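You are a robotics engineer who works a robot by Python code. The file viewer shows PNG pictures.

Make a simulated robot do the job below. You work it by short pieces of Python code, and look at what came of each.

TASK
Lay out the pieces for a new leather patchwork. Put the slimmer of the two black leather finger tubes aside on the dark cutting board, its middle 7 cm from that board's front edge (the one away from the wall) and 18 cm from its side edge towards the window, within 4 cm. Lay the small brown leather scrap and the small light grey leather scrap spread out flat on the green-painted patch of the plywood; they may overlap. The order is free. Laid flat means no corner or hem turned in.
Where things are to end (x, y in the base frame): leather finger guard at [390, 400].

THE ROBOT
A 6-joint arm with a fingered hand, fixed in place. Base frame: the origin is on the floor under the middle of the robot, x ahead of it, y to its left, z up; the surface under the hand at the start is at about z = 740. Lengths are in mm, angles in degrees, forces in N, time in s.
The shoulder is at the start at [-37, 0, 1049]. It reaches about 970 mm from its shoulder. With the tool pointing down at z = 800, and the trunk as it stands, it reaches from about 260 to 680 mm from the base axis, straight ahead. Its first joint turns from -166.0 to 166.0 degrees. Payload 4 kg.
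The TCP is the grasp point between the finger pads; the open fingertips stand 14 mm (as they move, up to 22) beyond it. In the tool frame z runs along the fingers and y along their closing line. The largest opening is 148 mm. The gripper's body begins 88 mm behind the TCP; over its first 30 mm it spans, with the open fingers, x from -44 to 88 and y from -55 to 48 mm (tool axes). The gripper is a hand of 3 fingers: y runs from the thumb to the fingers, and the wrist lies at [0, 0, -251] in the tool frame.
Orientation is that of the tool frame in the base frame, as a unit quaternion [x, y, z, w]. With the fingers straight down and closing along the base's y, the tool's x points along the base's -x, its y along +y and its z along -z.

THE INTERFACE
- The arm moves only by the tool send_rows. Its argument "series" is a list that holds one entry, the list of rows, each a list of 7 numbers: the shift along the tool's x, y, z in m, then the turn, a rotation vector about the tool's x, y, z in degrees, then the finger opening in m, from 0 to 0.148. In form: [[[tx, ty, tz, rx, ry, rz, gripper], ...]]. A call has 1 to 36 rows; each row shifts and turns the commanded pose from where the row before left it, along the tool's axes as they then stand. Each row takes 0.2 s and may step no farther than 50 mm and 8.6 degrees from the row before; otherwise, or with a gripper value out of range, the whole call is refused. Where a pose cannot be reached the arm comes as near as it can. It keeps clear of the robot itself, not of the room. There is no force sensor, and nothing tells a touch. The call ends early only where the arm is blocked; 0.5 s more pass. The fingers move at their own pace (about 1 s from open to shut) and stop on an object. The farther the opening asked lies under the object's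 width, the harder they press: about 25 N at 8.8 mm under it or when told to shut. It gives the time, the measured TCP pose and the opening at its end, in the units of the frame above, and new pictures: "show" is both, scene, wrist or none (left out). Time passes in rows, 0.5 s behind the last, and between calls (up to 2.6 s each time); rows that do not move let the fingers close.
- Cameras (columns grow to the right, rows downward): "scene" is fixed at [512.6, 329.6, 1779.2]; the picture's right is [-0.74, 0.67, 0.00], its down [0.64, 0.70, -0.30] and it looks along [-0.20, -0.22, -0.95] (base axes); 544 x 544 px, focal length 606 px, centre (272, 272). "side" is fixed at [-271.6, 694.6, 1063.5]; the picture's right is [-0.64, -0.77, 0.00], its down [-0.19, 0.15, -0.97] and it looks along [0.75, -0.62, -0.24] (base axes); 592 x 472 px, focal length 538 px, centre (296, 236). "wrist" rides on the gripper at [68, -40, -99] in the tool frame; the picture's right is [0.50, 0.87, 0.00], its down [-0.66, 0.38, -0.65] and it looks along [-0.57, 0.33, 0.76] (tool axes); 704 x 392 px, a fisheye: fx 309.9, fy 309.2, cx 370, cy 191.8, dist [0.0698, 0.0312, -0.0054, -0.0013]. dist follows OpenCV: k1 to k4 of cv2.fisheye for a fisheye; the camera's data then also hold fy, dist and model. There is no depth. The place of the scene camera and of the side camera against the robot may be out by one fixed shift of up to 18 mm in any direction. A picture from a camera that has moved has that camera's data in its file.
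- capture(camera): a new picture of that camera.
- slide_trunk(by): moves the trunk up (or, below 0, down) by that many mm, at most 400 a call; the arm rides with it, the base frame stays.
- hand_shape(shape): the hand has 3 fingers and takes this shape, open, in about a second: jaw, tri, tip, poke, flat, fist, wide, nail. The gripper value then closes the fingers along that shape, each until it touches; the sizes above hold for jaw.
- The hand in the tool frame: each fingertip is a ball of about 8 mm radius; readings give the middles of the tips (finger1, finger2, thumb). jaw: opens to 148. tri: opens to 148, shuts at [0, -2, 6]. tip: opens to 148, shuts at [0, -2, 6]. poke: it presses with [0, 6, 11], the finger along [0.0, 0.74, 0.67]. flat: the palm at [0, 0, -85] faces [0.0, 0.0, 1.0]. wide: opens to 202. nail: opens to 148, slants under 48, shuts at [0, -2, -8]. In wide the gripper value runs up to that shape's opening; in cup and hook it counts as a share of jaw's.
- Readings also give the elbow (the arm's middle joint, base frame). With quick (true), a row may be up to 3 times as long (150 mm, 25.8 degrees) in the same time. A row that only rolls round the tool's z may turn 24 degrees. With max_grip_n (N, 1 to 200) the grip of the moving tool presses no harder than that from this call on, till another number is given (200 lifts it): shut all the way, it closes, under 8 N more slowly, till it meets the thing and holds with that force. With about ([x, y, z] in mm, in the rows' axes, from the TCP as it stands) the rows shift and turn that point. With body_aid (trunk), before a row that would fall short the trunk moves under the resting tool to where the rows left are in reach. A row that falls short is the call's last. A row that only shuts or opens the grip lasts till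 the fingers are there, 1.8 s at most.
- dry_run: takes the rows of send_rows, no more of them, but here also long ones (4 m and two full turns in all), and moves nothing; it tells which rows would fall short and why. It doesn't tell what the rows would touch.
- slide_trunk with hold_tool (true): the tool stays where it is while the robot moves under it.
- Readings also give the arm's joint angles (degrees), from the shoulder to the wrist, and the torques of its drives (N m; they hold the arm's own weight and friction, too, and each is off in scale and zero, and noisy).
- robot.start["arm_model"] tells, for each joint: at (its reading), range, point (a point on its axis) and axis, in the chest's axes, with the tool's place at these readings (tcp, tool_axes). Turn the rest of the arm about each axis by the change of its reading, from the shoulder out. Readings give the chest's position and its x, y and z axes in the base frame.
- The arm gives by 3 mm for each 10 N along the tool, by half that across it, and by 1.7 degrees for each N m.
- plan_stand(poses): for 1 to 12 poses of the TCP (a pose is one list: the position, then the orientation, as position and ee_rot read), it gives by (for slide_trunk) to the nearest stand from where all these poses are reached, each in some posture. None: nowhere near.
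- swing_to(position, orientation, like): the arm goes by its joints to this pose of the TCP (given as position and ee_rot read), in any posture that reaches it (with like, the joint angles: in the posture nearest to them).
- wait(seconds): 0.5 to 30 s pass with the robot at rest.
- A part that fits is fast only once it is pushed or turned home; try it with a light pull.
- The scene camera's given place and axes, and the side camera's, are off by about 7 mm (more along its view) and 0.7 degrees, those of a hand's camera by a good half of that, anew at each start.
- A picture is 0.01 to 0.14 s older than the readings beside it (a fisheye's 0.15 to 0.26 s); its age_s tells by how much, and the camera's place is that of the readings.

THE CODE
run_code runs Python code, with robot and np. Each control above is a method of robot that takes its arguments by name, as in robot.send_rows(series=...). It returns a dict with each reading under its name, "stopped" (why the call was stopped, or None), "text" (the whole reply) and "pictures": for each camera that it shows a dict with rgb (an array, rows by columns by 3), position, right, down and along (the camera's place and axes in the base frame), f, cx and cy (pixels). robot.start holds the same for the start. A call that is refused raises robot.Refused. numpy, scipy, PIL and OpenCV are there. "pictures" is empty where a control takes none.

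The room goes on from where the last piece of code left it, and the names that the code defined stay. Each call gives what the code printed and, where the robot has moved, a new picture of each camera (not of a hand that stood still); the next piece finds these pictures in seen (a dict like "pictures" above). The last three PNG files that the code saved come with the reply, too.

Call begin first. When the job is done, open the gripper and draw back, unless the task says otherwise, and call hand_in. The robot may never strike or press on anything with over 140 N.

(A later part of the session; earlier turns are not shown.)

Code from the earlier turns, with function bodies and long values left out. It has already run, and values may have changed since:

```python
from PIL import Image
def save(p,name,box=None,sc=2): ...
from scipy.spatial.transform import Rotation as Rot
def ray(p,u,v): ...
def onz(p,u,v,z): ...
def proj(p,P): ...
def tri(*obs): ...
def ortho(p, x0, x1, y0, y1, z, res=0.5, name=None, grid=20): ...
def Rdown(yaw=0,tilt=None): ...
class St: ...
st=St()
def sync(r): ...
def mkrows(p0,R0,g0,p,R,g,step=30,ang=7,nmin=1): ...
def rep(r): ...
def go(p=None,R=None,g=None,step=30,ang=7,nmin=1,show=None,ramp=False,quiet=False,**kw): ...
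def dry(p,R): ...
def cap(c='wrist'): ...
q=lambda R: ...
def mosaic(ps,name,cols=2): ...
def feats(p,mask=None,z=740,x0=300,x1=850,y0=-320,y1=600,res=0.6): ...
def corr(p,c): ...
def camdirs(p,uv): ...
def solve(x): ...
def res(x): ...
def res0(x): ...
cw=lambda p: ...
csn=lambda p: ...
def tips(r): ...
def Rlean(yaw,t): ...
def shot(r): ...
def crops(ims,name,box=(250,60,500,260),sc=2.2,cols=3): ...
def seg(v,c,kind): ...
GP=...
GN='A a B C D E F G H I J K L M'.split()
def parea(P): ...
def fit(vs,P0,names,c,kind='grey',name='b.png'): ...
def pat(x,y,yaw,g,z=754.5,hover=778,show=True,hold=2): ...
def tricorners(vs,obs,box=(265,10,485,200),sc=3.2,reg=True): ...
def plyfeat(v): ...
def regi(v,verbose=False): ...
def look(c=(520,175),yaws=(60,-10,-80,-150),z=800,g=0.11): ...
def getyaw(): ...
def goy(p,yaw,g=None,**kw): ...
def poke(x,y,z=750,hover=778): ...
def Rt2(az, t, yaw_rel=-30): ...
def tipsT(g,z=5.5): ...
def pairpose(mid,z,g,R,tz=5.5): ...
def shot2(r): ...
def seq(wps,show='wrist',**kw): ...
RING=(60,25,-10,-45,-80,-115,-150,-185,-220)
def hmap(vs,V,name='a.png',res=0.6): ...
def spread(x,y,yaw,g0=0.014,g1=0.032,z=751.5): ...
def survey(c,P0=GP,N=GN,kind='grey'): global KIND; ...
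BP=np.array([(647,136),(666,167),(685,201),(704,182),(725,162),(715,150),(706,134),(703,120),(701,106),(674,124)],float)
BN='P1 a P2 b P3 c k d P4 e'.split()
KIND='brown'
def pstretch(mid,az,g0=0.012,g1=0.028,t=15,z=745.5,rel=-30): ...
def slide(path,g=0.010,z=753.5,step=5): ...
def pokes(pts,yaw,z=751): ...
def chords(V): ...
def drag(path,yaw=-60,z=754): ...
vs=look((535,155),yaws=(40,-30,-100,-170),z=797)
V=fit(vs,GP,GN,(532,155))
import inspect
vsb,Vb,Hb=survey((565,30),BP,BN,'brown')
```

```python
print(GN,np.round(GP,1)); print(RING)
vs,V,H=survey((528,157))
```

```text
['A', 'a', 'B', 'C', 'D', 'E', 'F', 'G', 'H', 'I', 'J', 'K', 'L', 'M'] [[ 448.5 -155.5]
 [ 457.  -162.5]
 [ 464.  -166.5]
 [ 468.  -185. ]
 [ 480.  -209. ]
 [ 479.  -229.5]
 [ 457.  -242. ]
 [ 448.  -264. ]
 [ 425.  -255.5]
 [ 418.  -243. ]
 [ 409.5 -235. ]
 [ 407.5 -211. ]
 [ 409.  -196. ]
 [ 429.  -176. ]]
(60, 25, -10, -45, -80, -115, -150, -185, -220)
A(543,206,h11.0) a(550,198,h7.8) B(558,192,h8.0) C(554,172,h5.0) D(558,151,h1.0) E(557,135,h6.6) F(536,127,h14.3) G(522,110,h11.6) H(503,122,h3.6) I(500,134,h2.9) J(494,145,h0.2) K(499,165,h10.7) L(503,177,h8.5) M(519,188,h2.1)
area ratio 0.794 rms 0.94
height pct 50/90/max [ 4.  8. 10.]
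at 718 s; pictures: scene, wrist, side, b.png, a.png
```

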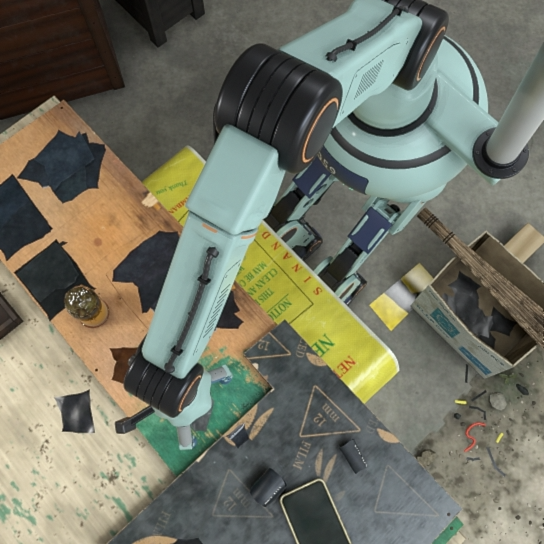

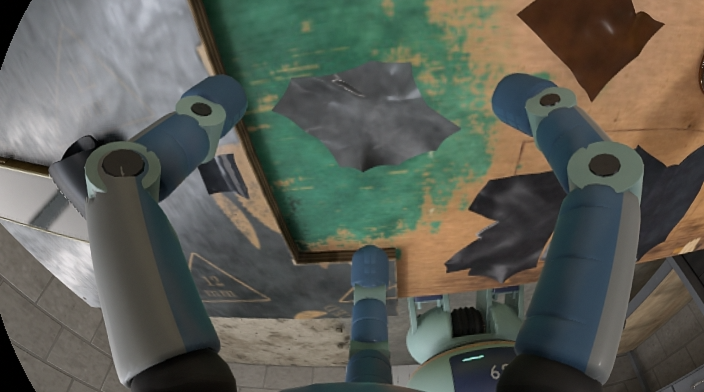

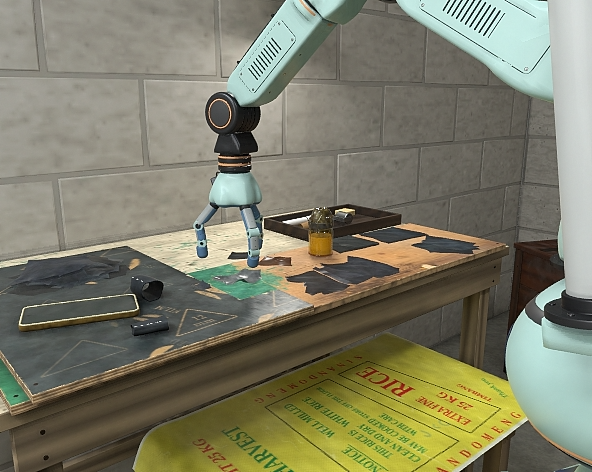

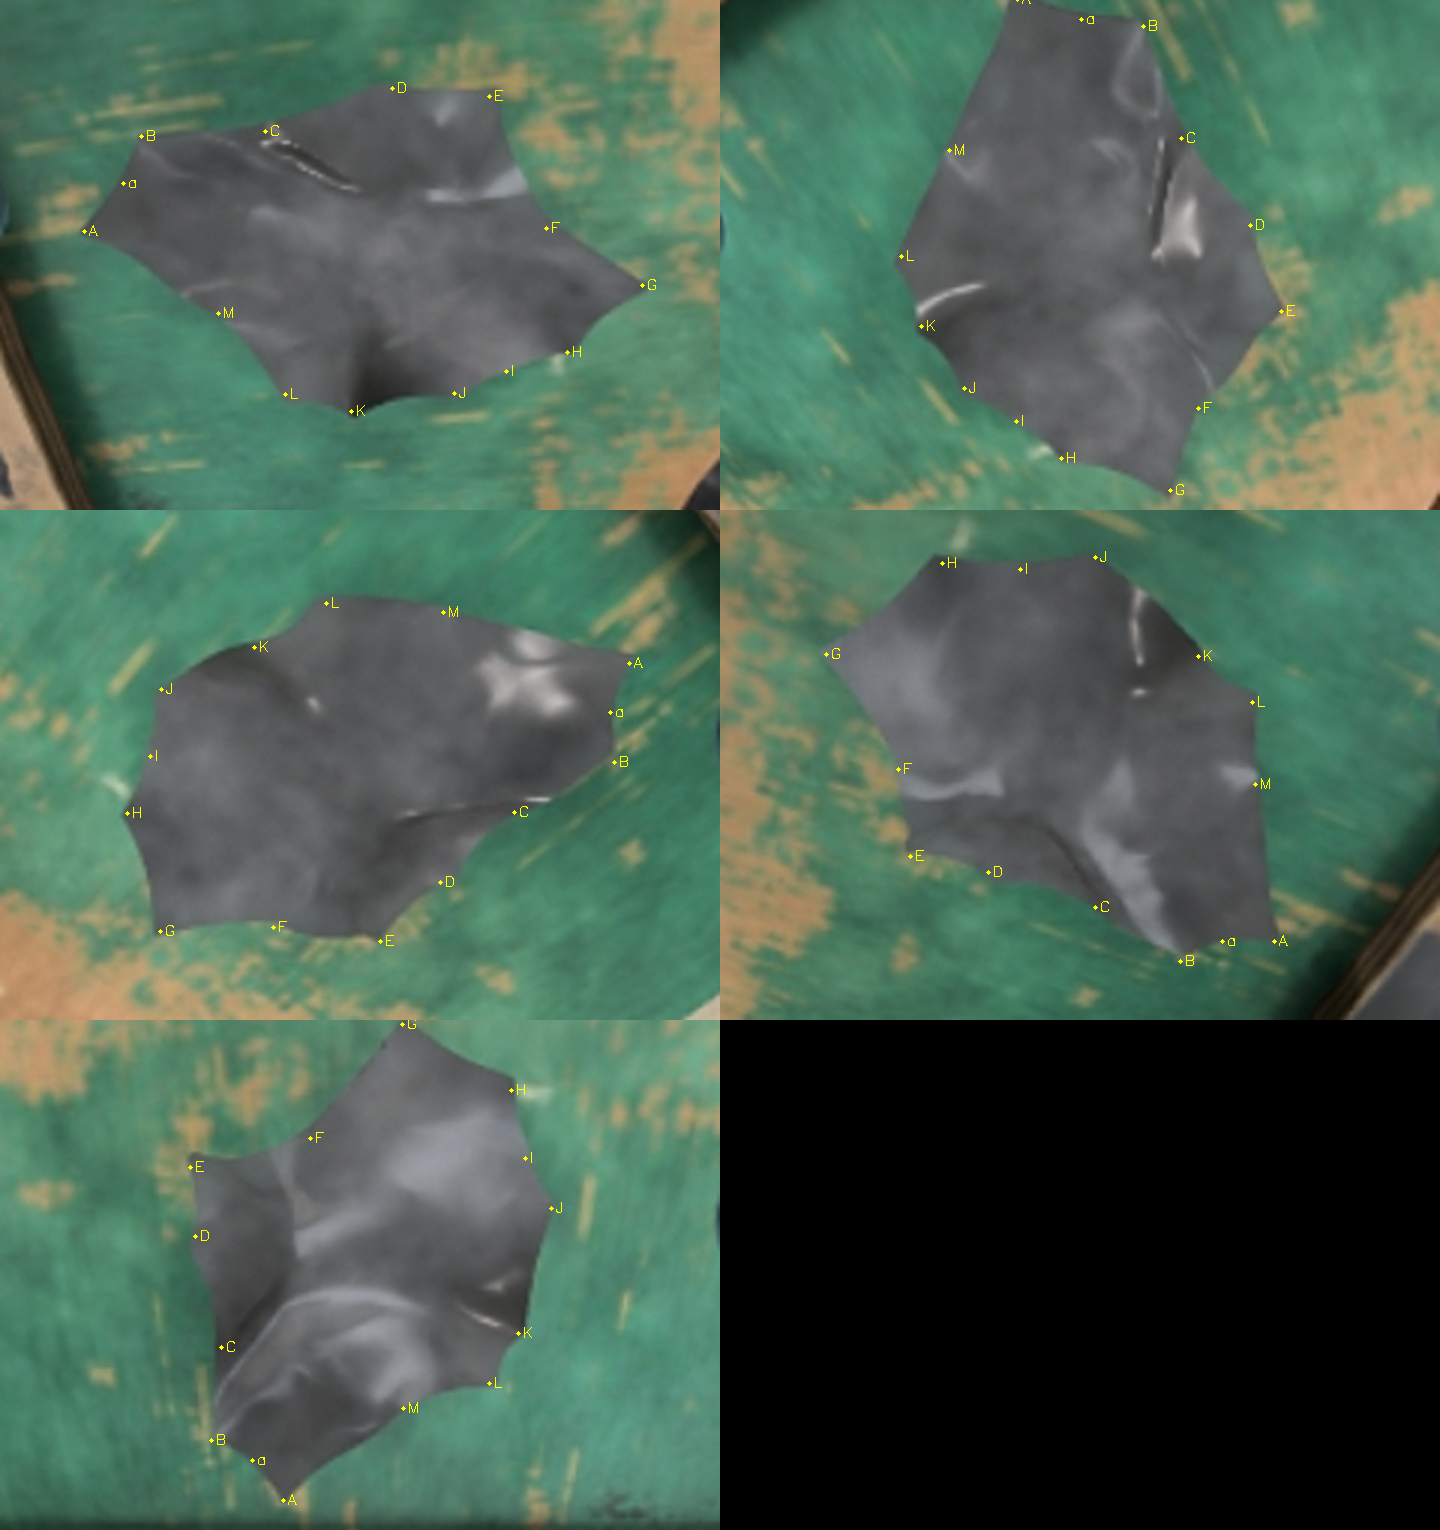

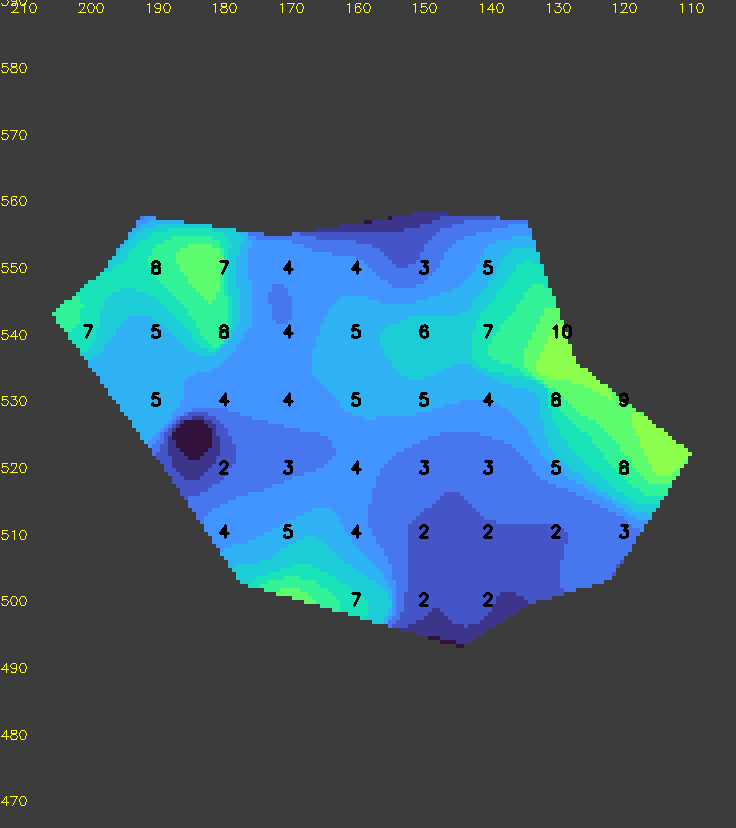

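```python
CAM=np.array([68,-40,-99.])
def lowpose(c,phi,tilt=45,zc=800,dist=112):
    u=np.array([np.cos(np.radians(phi)),np.sin(np.radians(phi)),0]);psi=phi-210.5
    while psi>95: psi-=360
    while psi<-265: psi+=360
    R=Rot.from_rotvec(np.cross([0,0,-1],-u)*np.radians(tilt))*Rdown(psi)
    C=np.array([c[0],c[1],zc])+u*dist
    return C-R.apply(CAM),R,psi
print([ (j['range']) for j in robot.start['arm_model']['joints']] if 'joints' in robot.start['arm_model'] else robot.start['arm_model'])
for phi in (0,-15,-37,-75,-90,180,150):
    p,R,psi=lowpose((547,166),phi)
    print(phi,psi,np.round(p),np.round(p+R.apply([0,0,-251])),dry(p,R)[:260].replace('\n',' | '))
```

```text
{'at': [13.63, 15.58, 0.0, 92.58, 2.75, 61.84, -104.72], 'range': [[-164.0, 164.0], [-84.0, 118.0], [0.0, 0.0], [2.0, 147.0], [-164.0, 164.0], [-115.0, 115.0], [-172.0, 172.0]], 'point': [[30.0, 0.0, -167.5], [30.0, 0.0, 0.0], [59.3, -7.1, 108.2], [163.3, -32.3, 350.4], [277.0, -59.9, 352.1], [494.0, -112.5, 278.9], [506.5, -112.5, 210.0]], 'axis': [[0.0, 0.0, -1.0], [0.2357, 0.9718, 0.0], [0.0, 0.0, 0.0], [0.2357, 0.9718, 0.0], [0.9234, -0.224, -0.3116], [0.25, 0.9672, 0.0455], [0.179, 0.0, -0.9838]], 'slides': [False, False, False, False, False, False, False], 'tcp': [538.8, -112.5, 32.2], 'tool_axes': [[-0.9838, 0.0, -0.179], [0.0, 1.0, 0.0], [0.179, 0.0, -0.9838]]}
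0 -210.5 [533. 166. 786.] [711. 166. 963.] would fall short: row 5, 6 (row 5: the arm is stretched; short by 2.0 mm and 5.0 degrees; no clear posture reaches the last pose from here; it does with the tool turned by [5.0, -29.0, -5.0] degrees about the base axes; with body_aid the robot looks for a plac
-15 -225.5 [534. 170. 786.] [705. 124. 963.] would fall short: row 6 (row 6: the arm is stretched; short by 4.0 mm and 7.0 degrees; no clear posture reaches the last pose from here; it does with the tool turned by [14.0, -19.0, -18.0] degrees about the base axes; with body_aid the robot looks for a place
-37 -247.5 [536. 174. 786.] [678.  68. 963.] every row is in reach | fingertips at the last pose, as now bent (base frame): [[517.0, 120.0, 759.0], [498.0, 203.0, 825.0], [583.0, 206.0, 758.0]]
-75 74.5 [543. 179. 786.] [589.   8. 963.] every row is in reach | fingertips at the last pose, as now bent (base frame): [[496.0, 148.0, 759.0], [531.0, 226.0, 825.0], [601.0, 175.0, 758.0]]
-90 59.5 [547. 180. 786.] [547.   2. 963.] every row is in reach | fingertips at the last pose, as now bent (base frame): [[493.0, 162.0, 759.0], [547.0, 228.0, 825.0], [601.0, 161.0, 758.0]]
180 -30.5 [561. 166. 786.] [383. 166. 963.] would fall short: row 17, 18, 19, 20, 21 (row 17: joint 4 at its end (1 is at the shoulder); short by 2.0 mm and 9.0 degrees; another posture of the arm reaches the last pose; with body_aid the robot looks for a place from which the rows are in reach) | fingerti
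150 -60.5 [559. 159. 786.] [405. 248. 963.] every row is in reach | fingertips at the last pose, as now bent (base frame): [[571.0, 214.0, 759.0], [600.0, 134.0, 825.0], [516.0, 121.0, 759.0]]
at 718 s; pictures: scene, wrist, side
```

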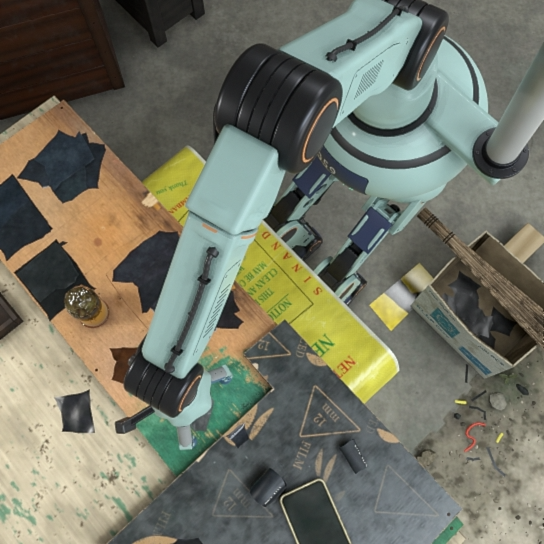

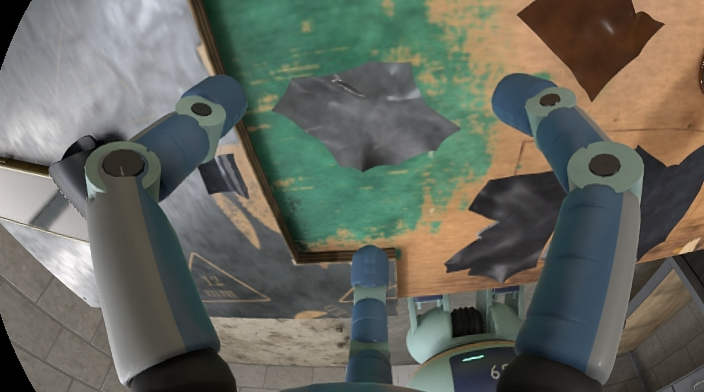

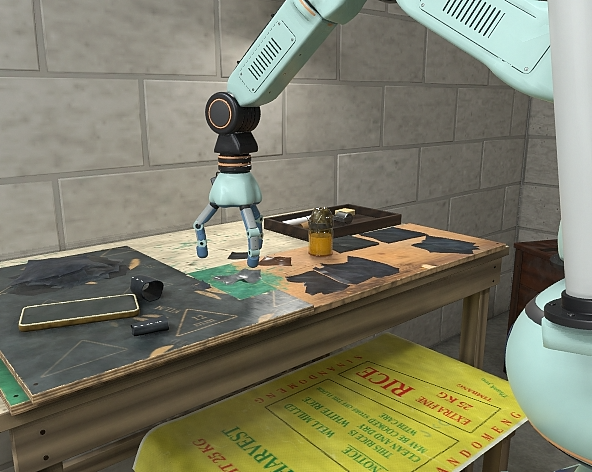

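```python
go([528,160,815],g=0.03,nmin=4,quiet=True)
p,R,psi=lowpose((547,166),-37,tilt=45,zc=803,dist=114)
go(p+[0,0,20],R,ang=6,quiet=True); r=go(p,step=8,quiet=True)
v1=cw(cap())
print(np.round(tips(r)))
im=Image.fromarray(v1['rgb']).crop((200,0,540,170)).resize((1360,680),Image.LANCZOS); im.save('a.png')
```

```text
[[527. 155. 776.]
 [521. 185. 799.]
 [551. 186. 775.]]
at 723 s; pictures: scene, wrist, side, a.png
```

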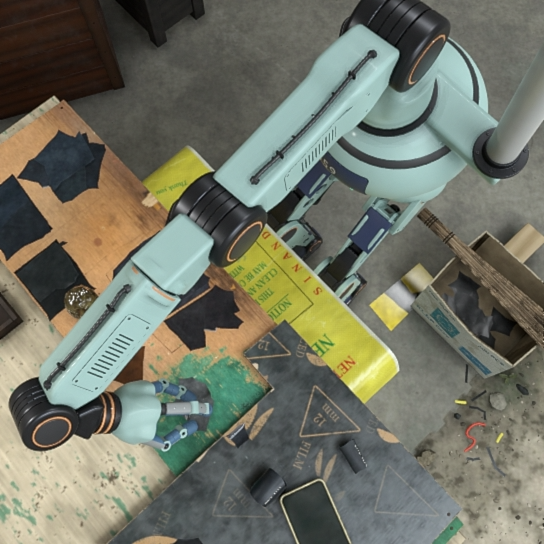

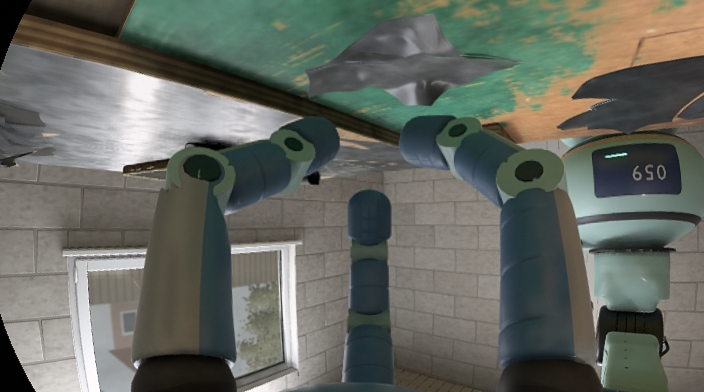

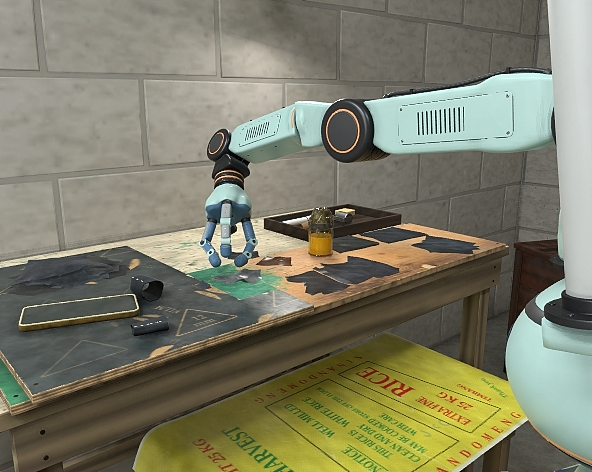

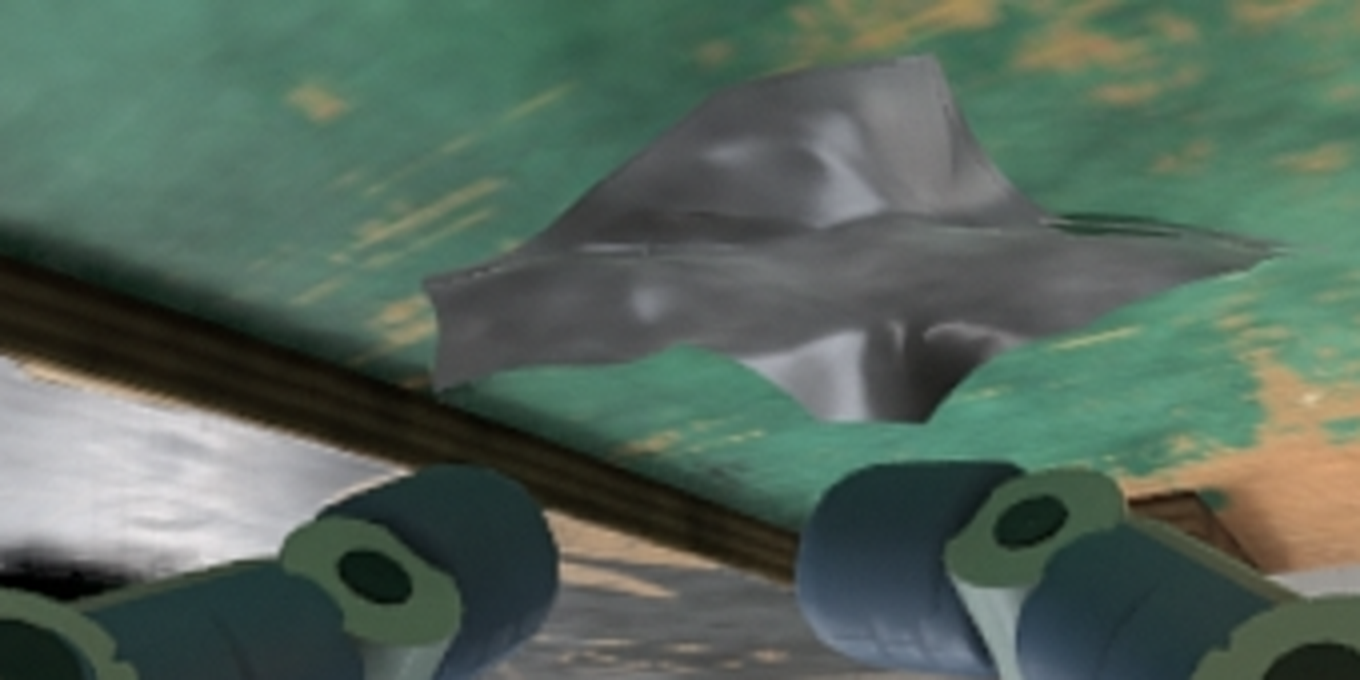

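```python
go(st.p+[0,0,25],quiet=True)
go([535,160,812],Rdown(-220),ang=6,quiet=True)
ims=[]
az=-127; R=Rt2(az,15,-30); mid=(541,160); g0=0.010
goy([mid[0],mid[1],800],az-30,g=g0)
go(pairpose(mid,775,g0,R),R,nmin=4,quiet=True)
r=go(pairpose(mid,765,g0,R),step=5,quiet=True); shot2(r)
crops(ims,'a.png',box=(250,30,500,230),sc=4,cols=1)
```

```text
tq -22.93 -7.4 tips [[551.6, 152.2, 763.0], [530.2, 145.0, 767.0], [531.8, 166.7, 762.7]]
at 730 s; pictures: scene, wrist, side, a.png
```

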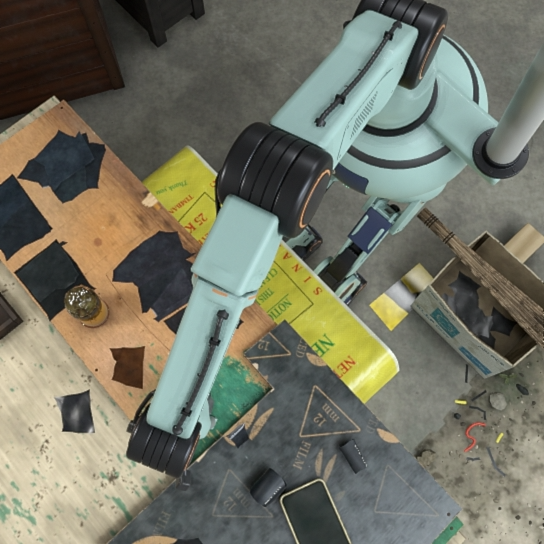

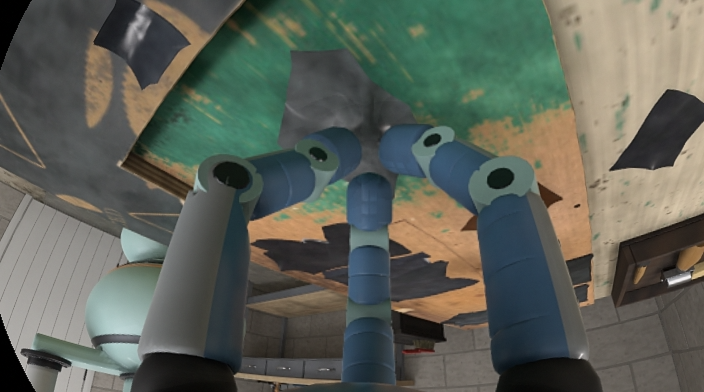

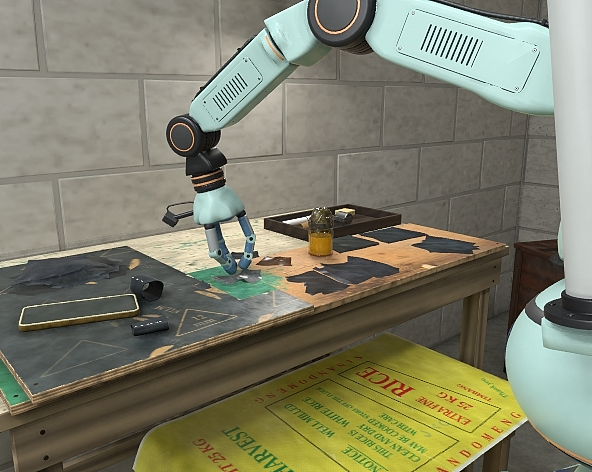

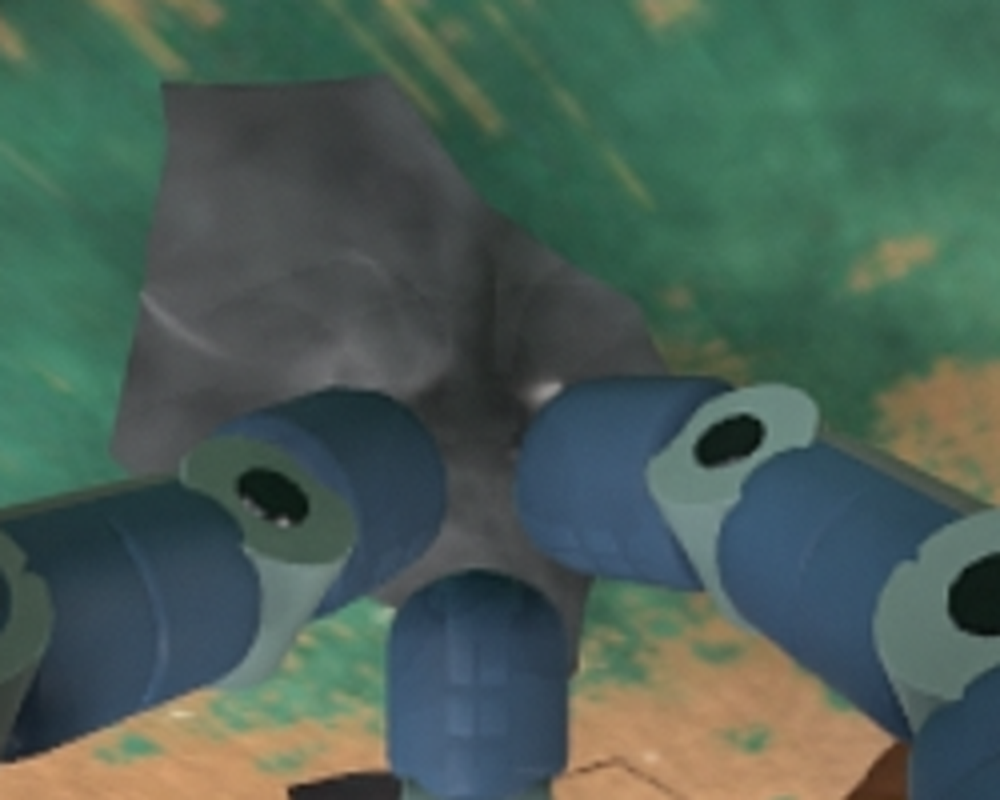

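```python
ims=[]
z=745.5
shot2(go(pairpose(mid,z,g0,R),step=3,quiet=True))
for g in (0.014,0.018,0.023):
    shot2(seq([(pairpose(mid,z,g,R),g,2)]))
crops(ims,'a.png',box=(270,50,480,220),sc=3.4,cols=2)
```

```text
tq -16.46 -4.67 tips [[549.0, 153.2, 749.7], [529.5, 145.3, 753.1], [532.1, 165.7, 750.3]]
   tq -16.67 -4.79 tips [[550.2, 151.4, 751.3], [528.2, 141.9, 754.5], [531.5, 165.2, 750.6]]
   tq -17.03 -4.72 tips [[551.8, 152.3, 748.9], [525.4, 139.7, 754.5], [530.1, 166.5, 749.0]]
   tq -15.48 -3.71 tips [[554.3, 150.4, 749.9], [524.4, 134.6, 756.0], [529.1, 167.7, 750.4]]
at 734 s; pictures: scene, wrist, side, a.png
```

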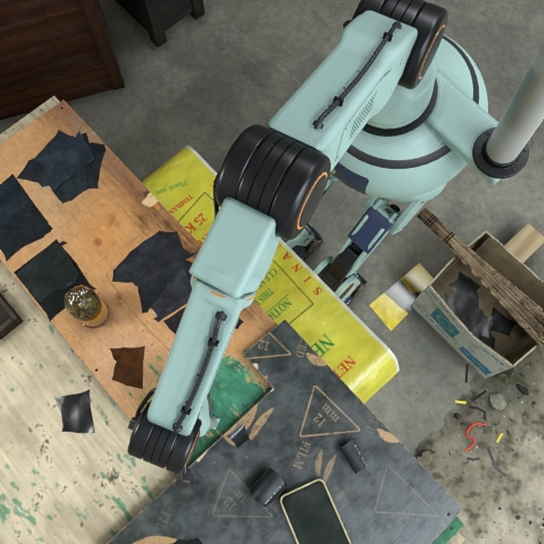

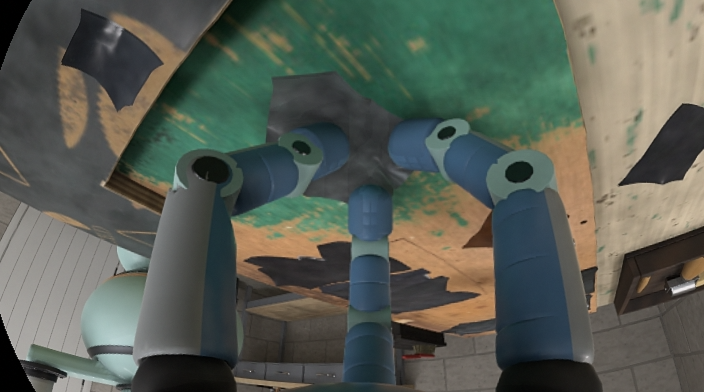

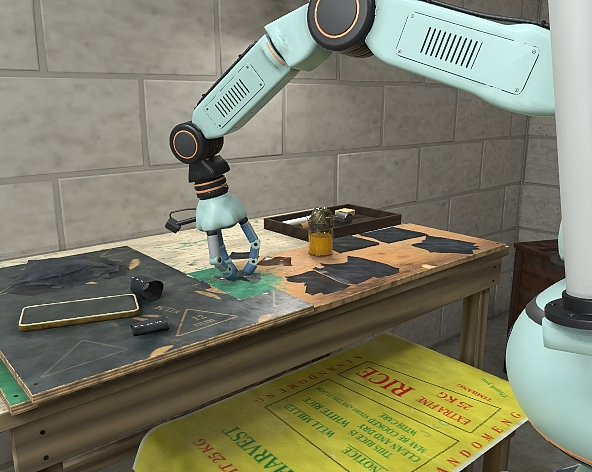

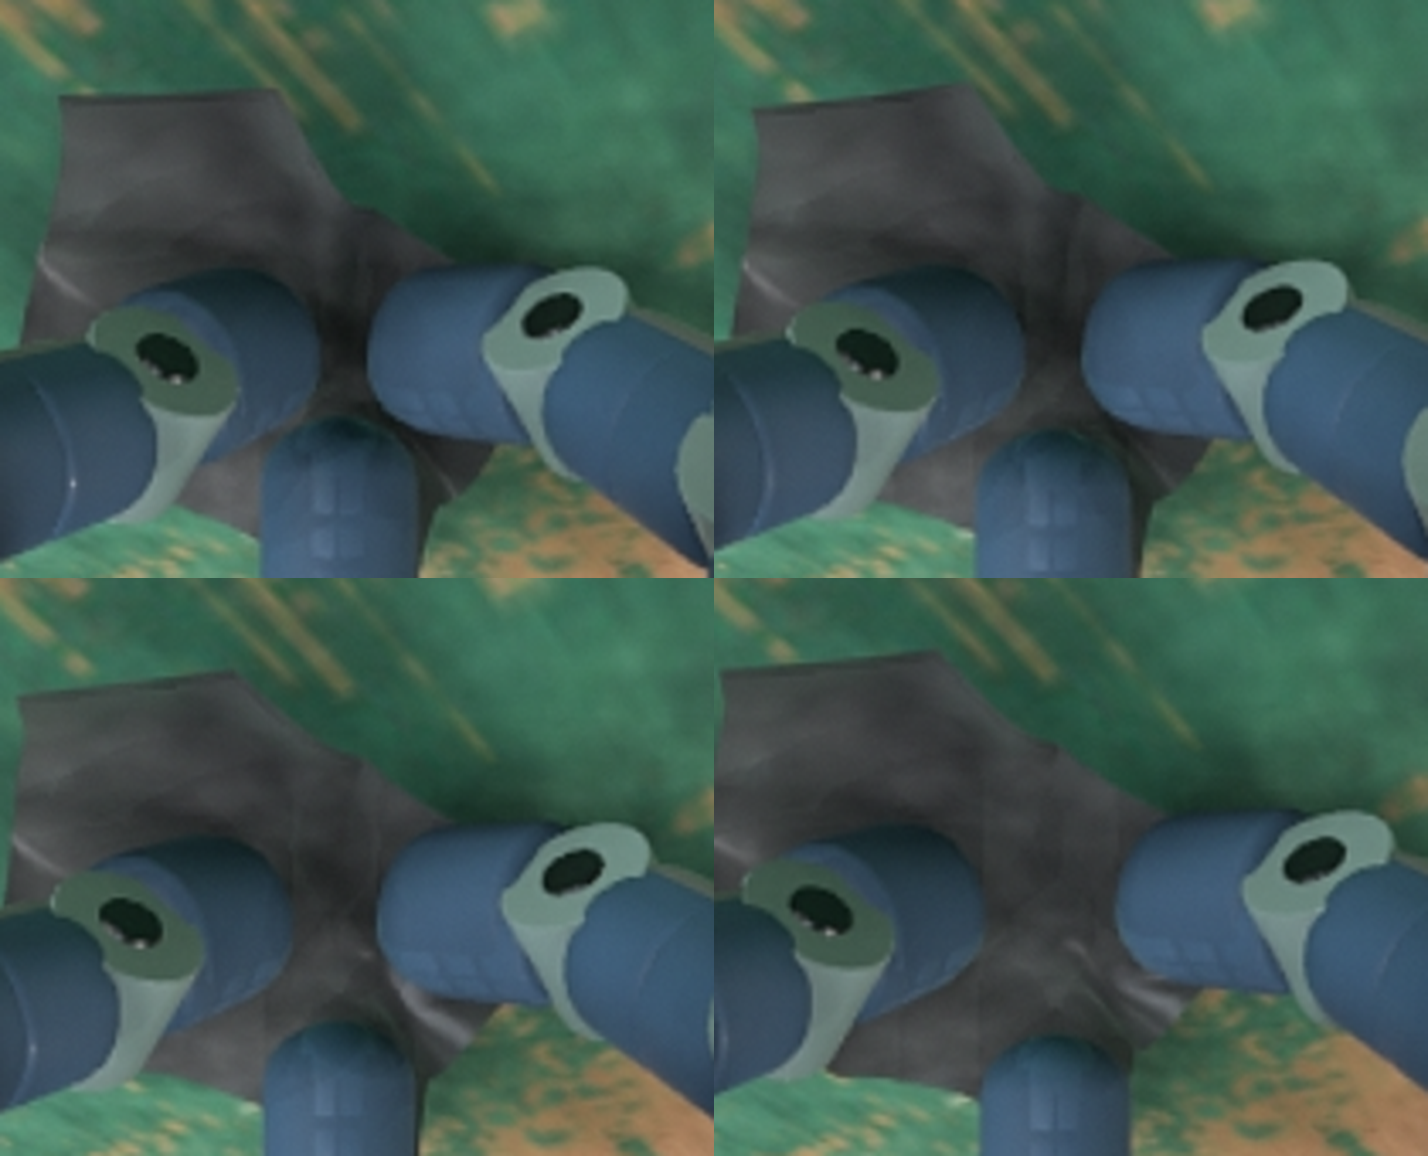

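```python
for g in (0.027,0.031):
    shot2(seq([(pairpose(mid,z,g,R),g,2)]))
crops(ims[-4:],'a.png',box=(250,50,480,220),sc=3.1,cols=2)
```

```text
tq -14.34 -4.18 tips [[562.6, 145.5, 749.2], [524.2, 134.4, 758.7], [526.6, 173.7, 750.1]]
   tq -18.94 -5.43 tips [[551.9, 148.4, 750.3], [522.0, 134.0, 757.0], [527.4, 166.7, 751.4]]
at 736 s; pictures: scene, wrist, side, a.png
```

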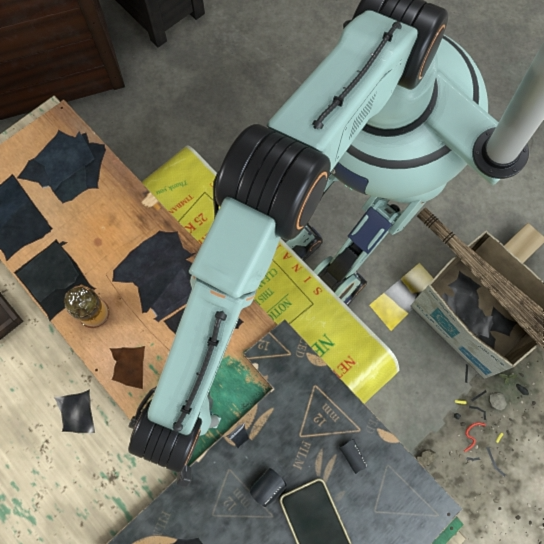

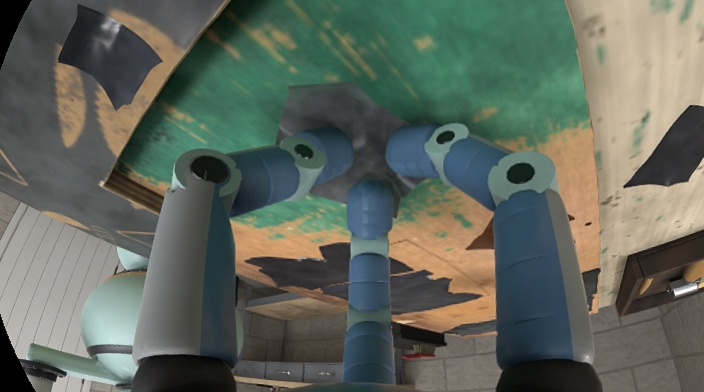

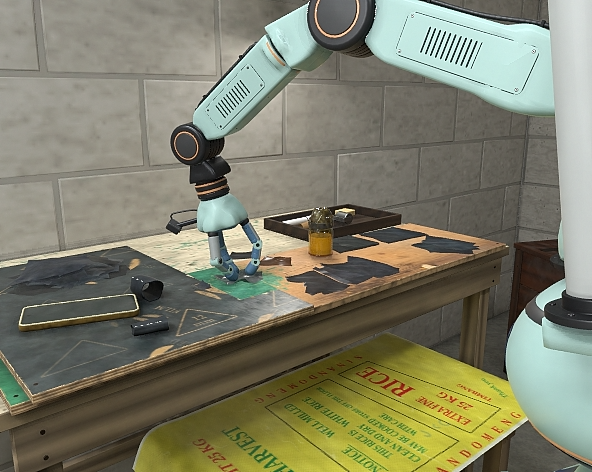

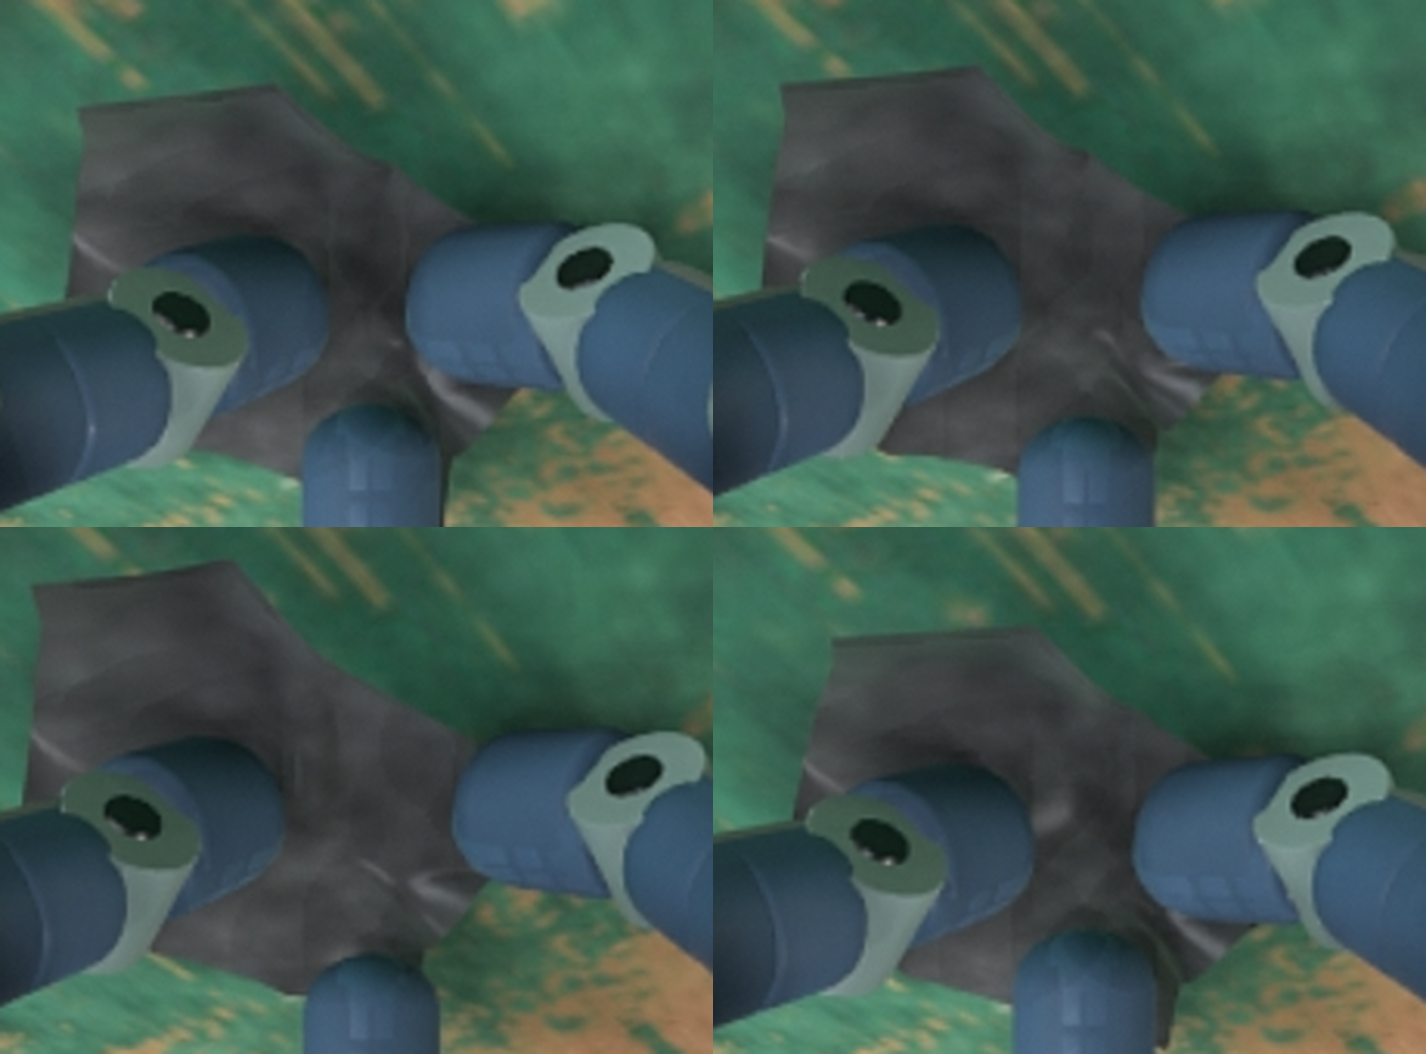

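```python
ims=[]
g=0.040
shot2(seq([(pairpose(mid,z+1,g,R),g,2),(pairpose(mid,z+7,g+.006,R),g+.006,1),(pairpose(mid,775,g+.01,R),g+.01,2)]))
go([mid[0],mid[1],800],Rdown(az-30),quiet=True)
vs,V,H=survey((528,157)); chords(V)
```

```text
tq -21.58 -7.77 tips [[561.7, 142.9, 775.8], [517.0, 127.3, 786.9], [519.4, 177.1, 775.3]]
A(528,226,h9.9) a(535,218,h7.4) B(542,213,h7.4) C(539,192,h4.0) D(546,173,h0.9) E(544,156,h6.0) F(525,150,h12.4) G(510,130,h8.3) H(491,141,h1.7) I(486,154,h2.5) J(481,163,h0.6) K(484,183,h10.0) L(487,196,h9.3) M(505,209,h2.1)
area ratio 0.805 rms 0.9
height pct 50/90/max [ 4.  7. 10.]
{'AG': 98.0, 'DK': 63.6, 'EL': 70.2, 'BJ': 79.8, 'AD': 57.4, 'CM': 38.7, 'FJ': 48.2}
at 751 s; pictures: scene, wrist, side, b.png, a.png
```

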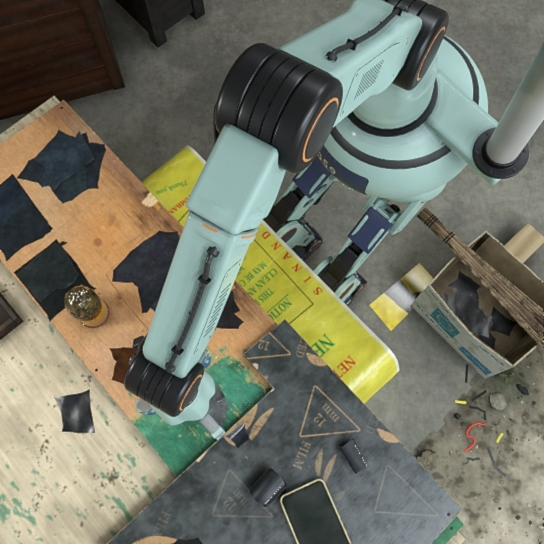

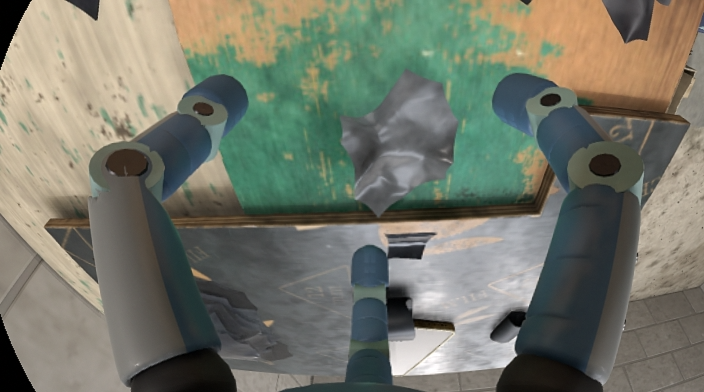

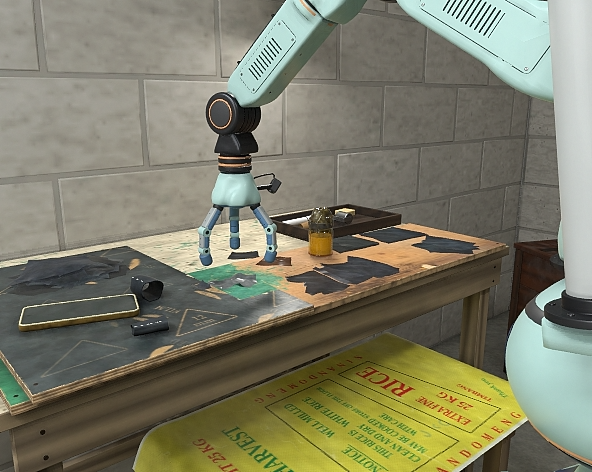

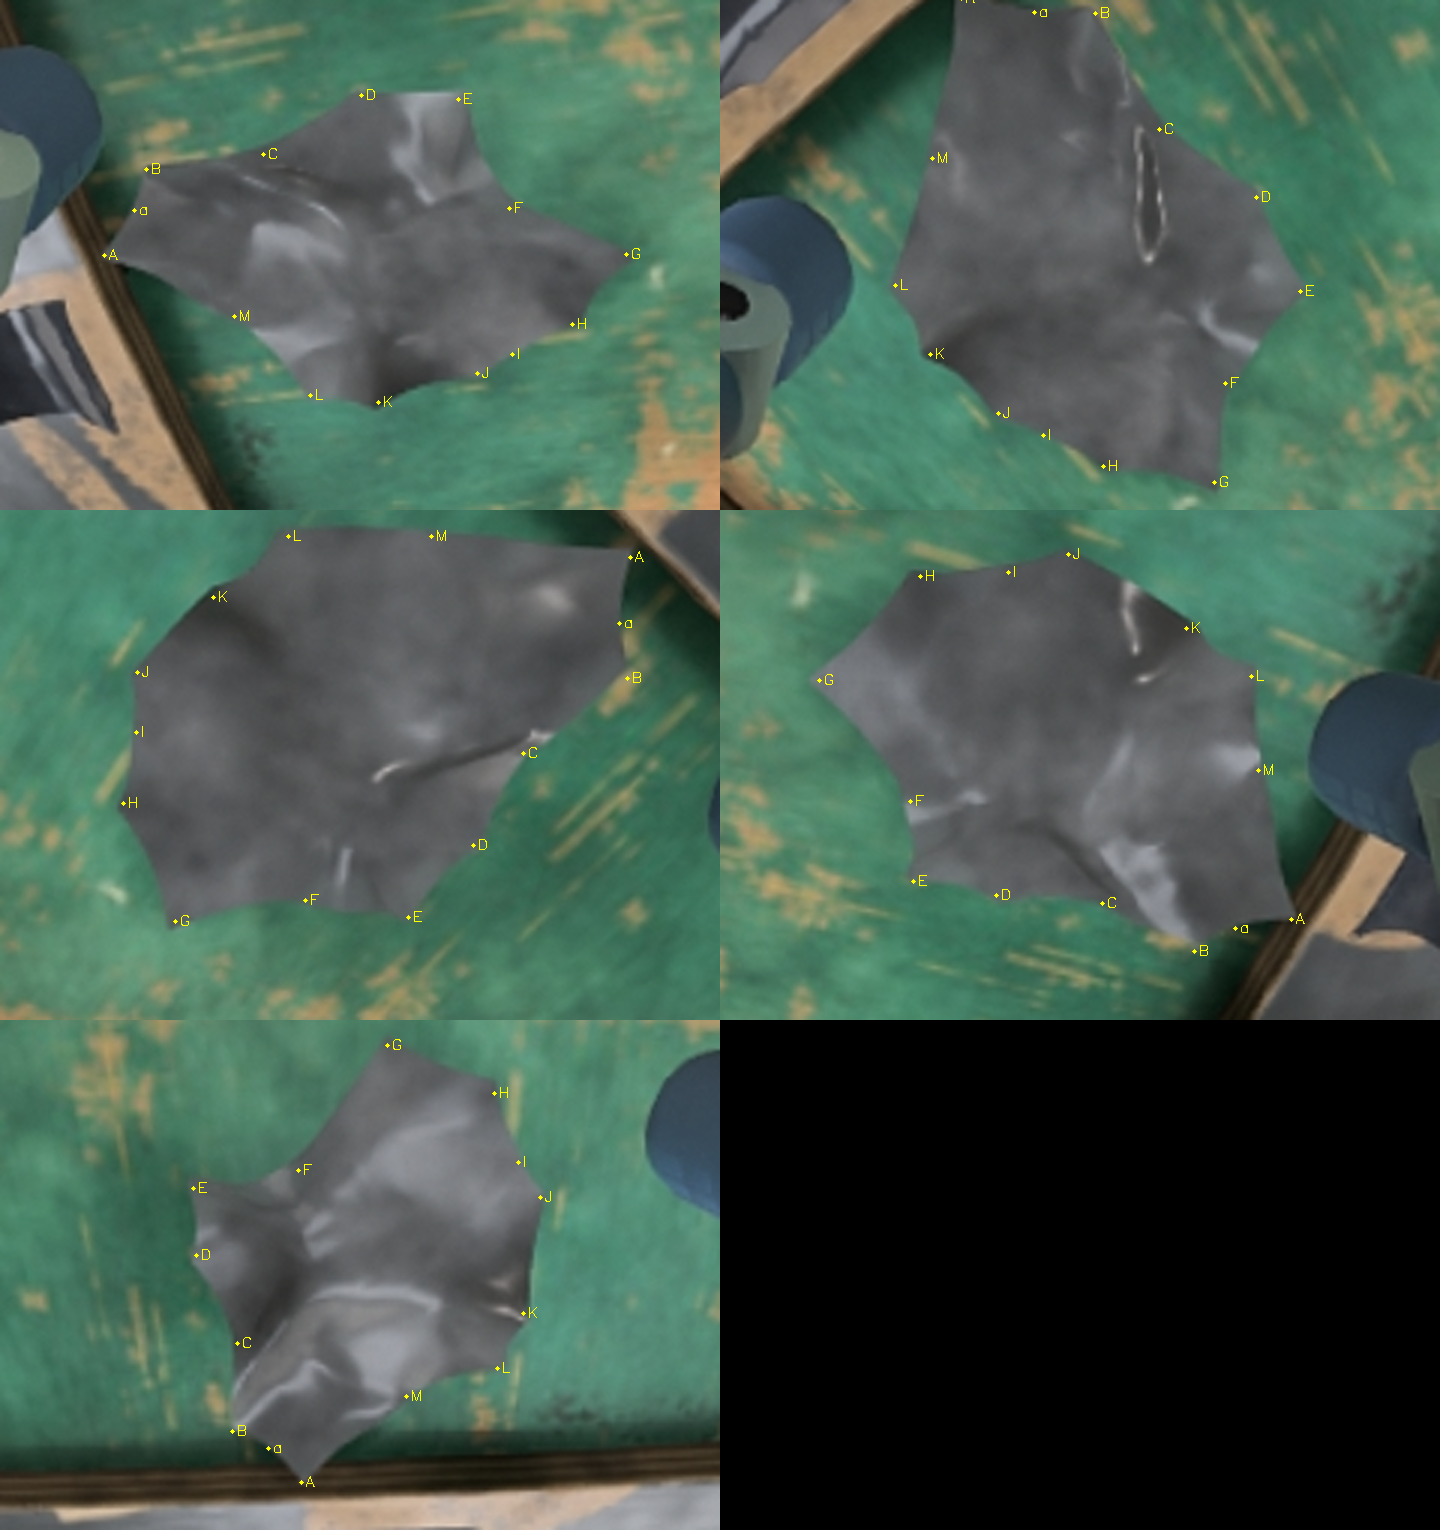

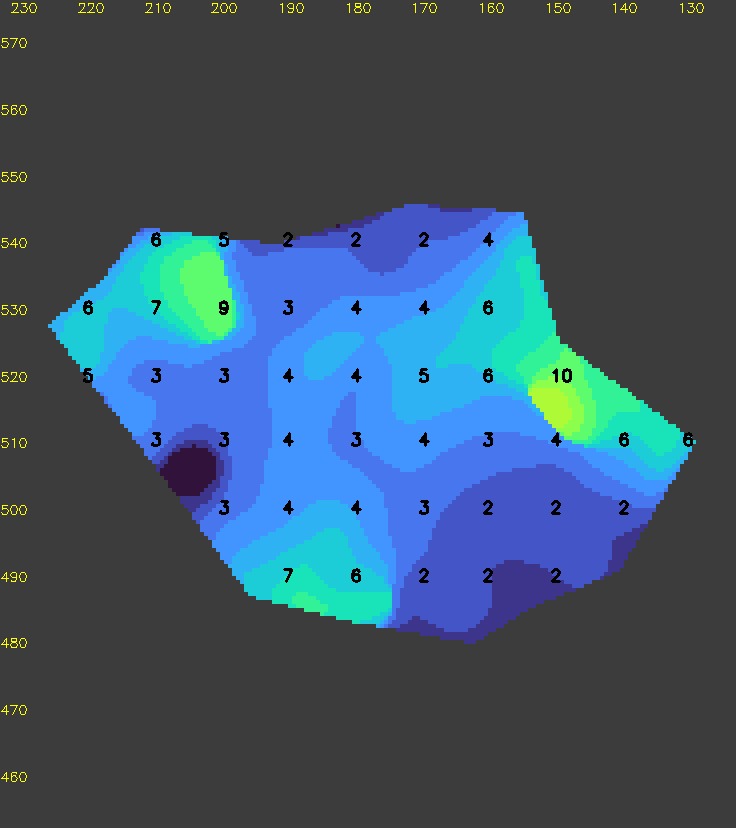

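```python
ims=[]
slide([(510,172,-42),(525,150,-42)],g=0.0,z=753.5)
def survey2(c,name=None):
    global KIND;KIND='grey'
    vs=look(c,yaws=(60,-10,-80,-150,-220),z=797);V=fit(vs,GP,GN,c,'grey');chords(V);return vs,V
vs,V=survey2((528,157))
```

```text
tq -14.71 -3.82 tips [[508.5, 177.2, 749.5], [516.1, 170.0, 750.4], [506.8, 167.9, 751.0]]
   tq -16.73 -4.93 tips [[521.4, 155.2, 749.1], [529.7, 148.3, 749.8], [519.7, 145.9, 750.6]]
A(542,204,h9.4) a(548,196,h6.3) B(556,191,h7.3) C(554,170,h4.6) D(560,150,h1.2) E(559,133,h6.5) F(539,126,h12.2) G(525,107,h8.7) H(506,118,h1.5) I(501,130,h2.5) J(495,140,h0.3) K(498,161,h10.5) L(501,174,h8.1) M(521,188,h2.0)
area ratio 0.808 rms 0.95
{'AG': 98.0, 'DK': 63.8, 'EL': 70.7, 'BJ': 79.6, 'AD': 57.7, 'CM': 37.8, 'FJ': 48.0}
at 772 s; pictures: scene, wrist, side, b.png
```

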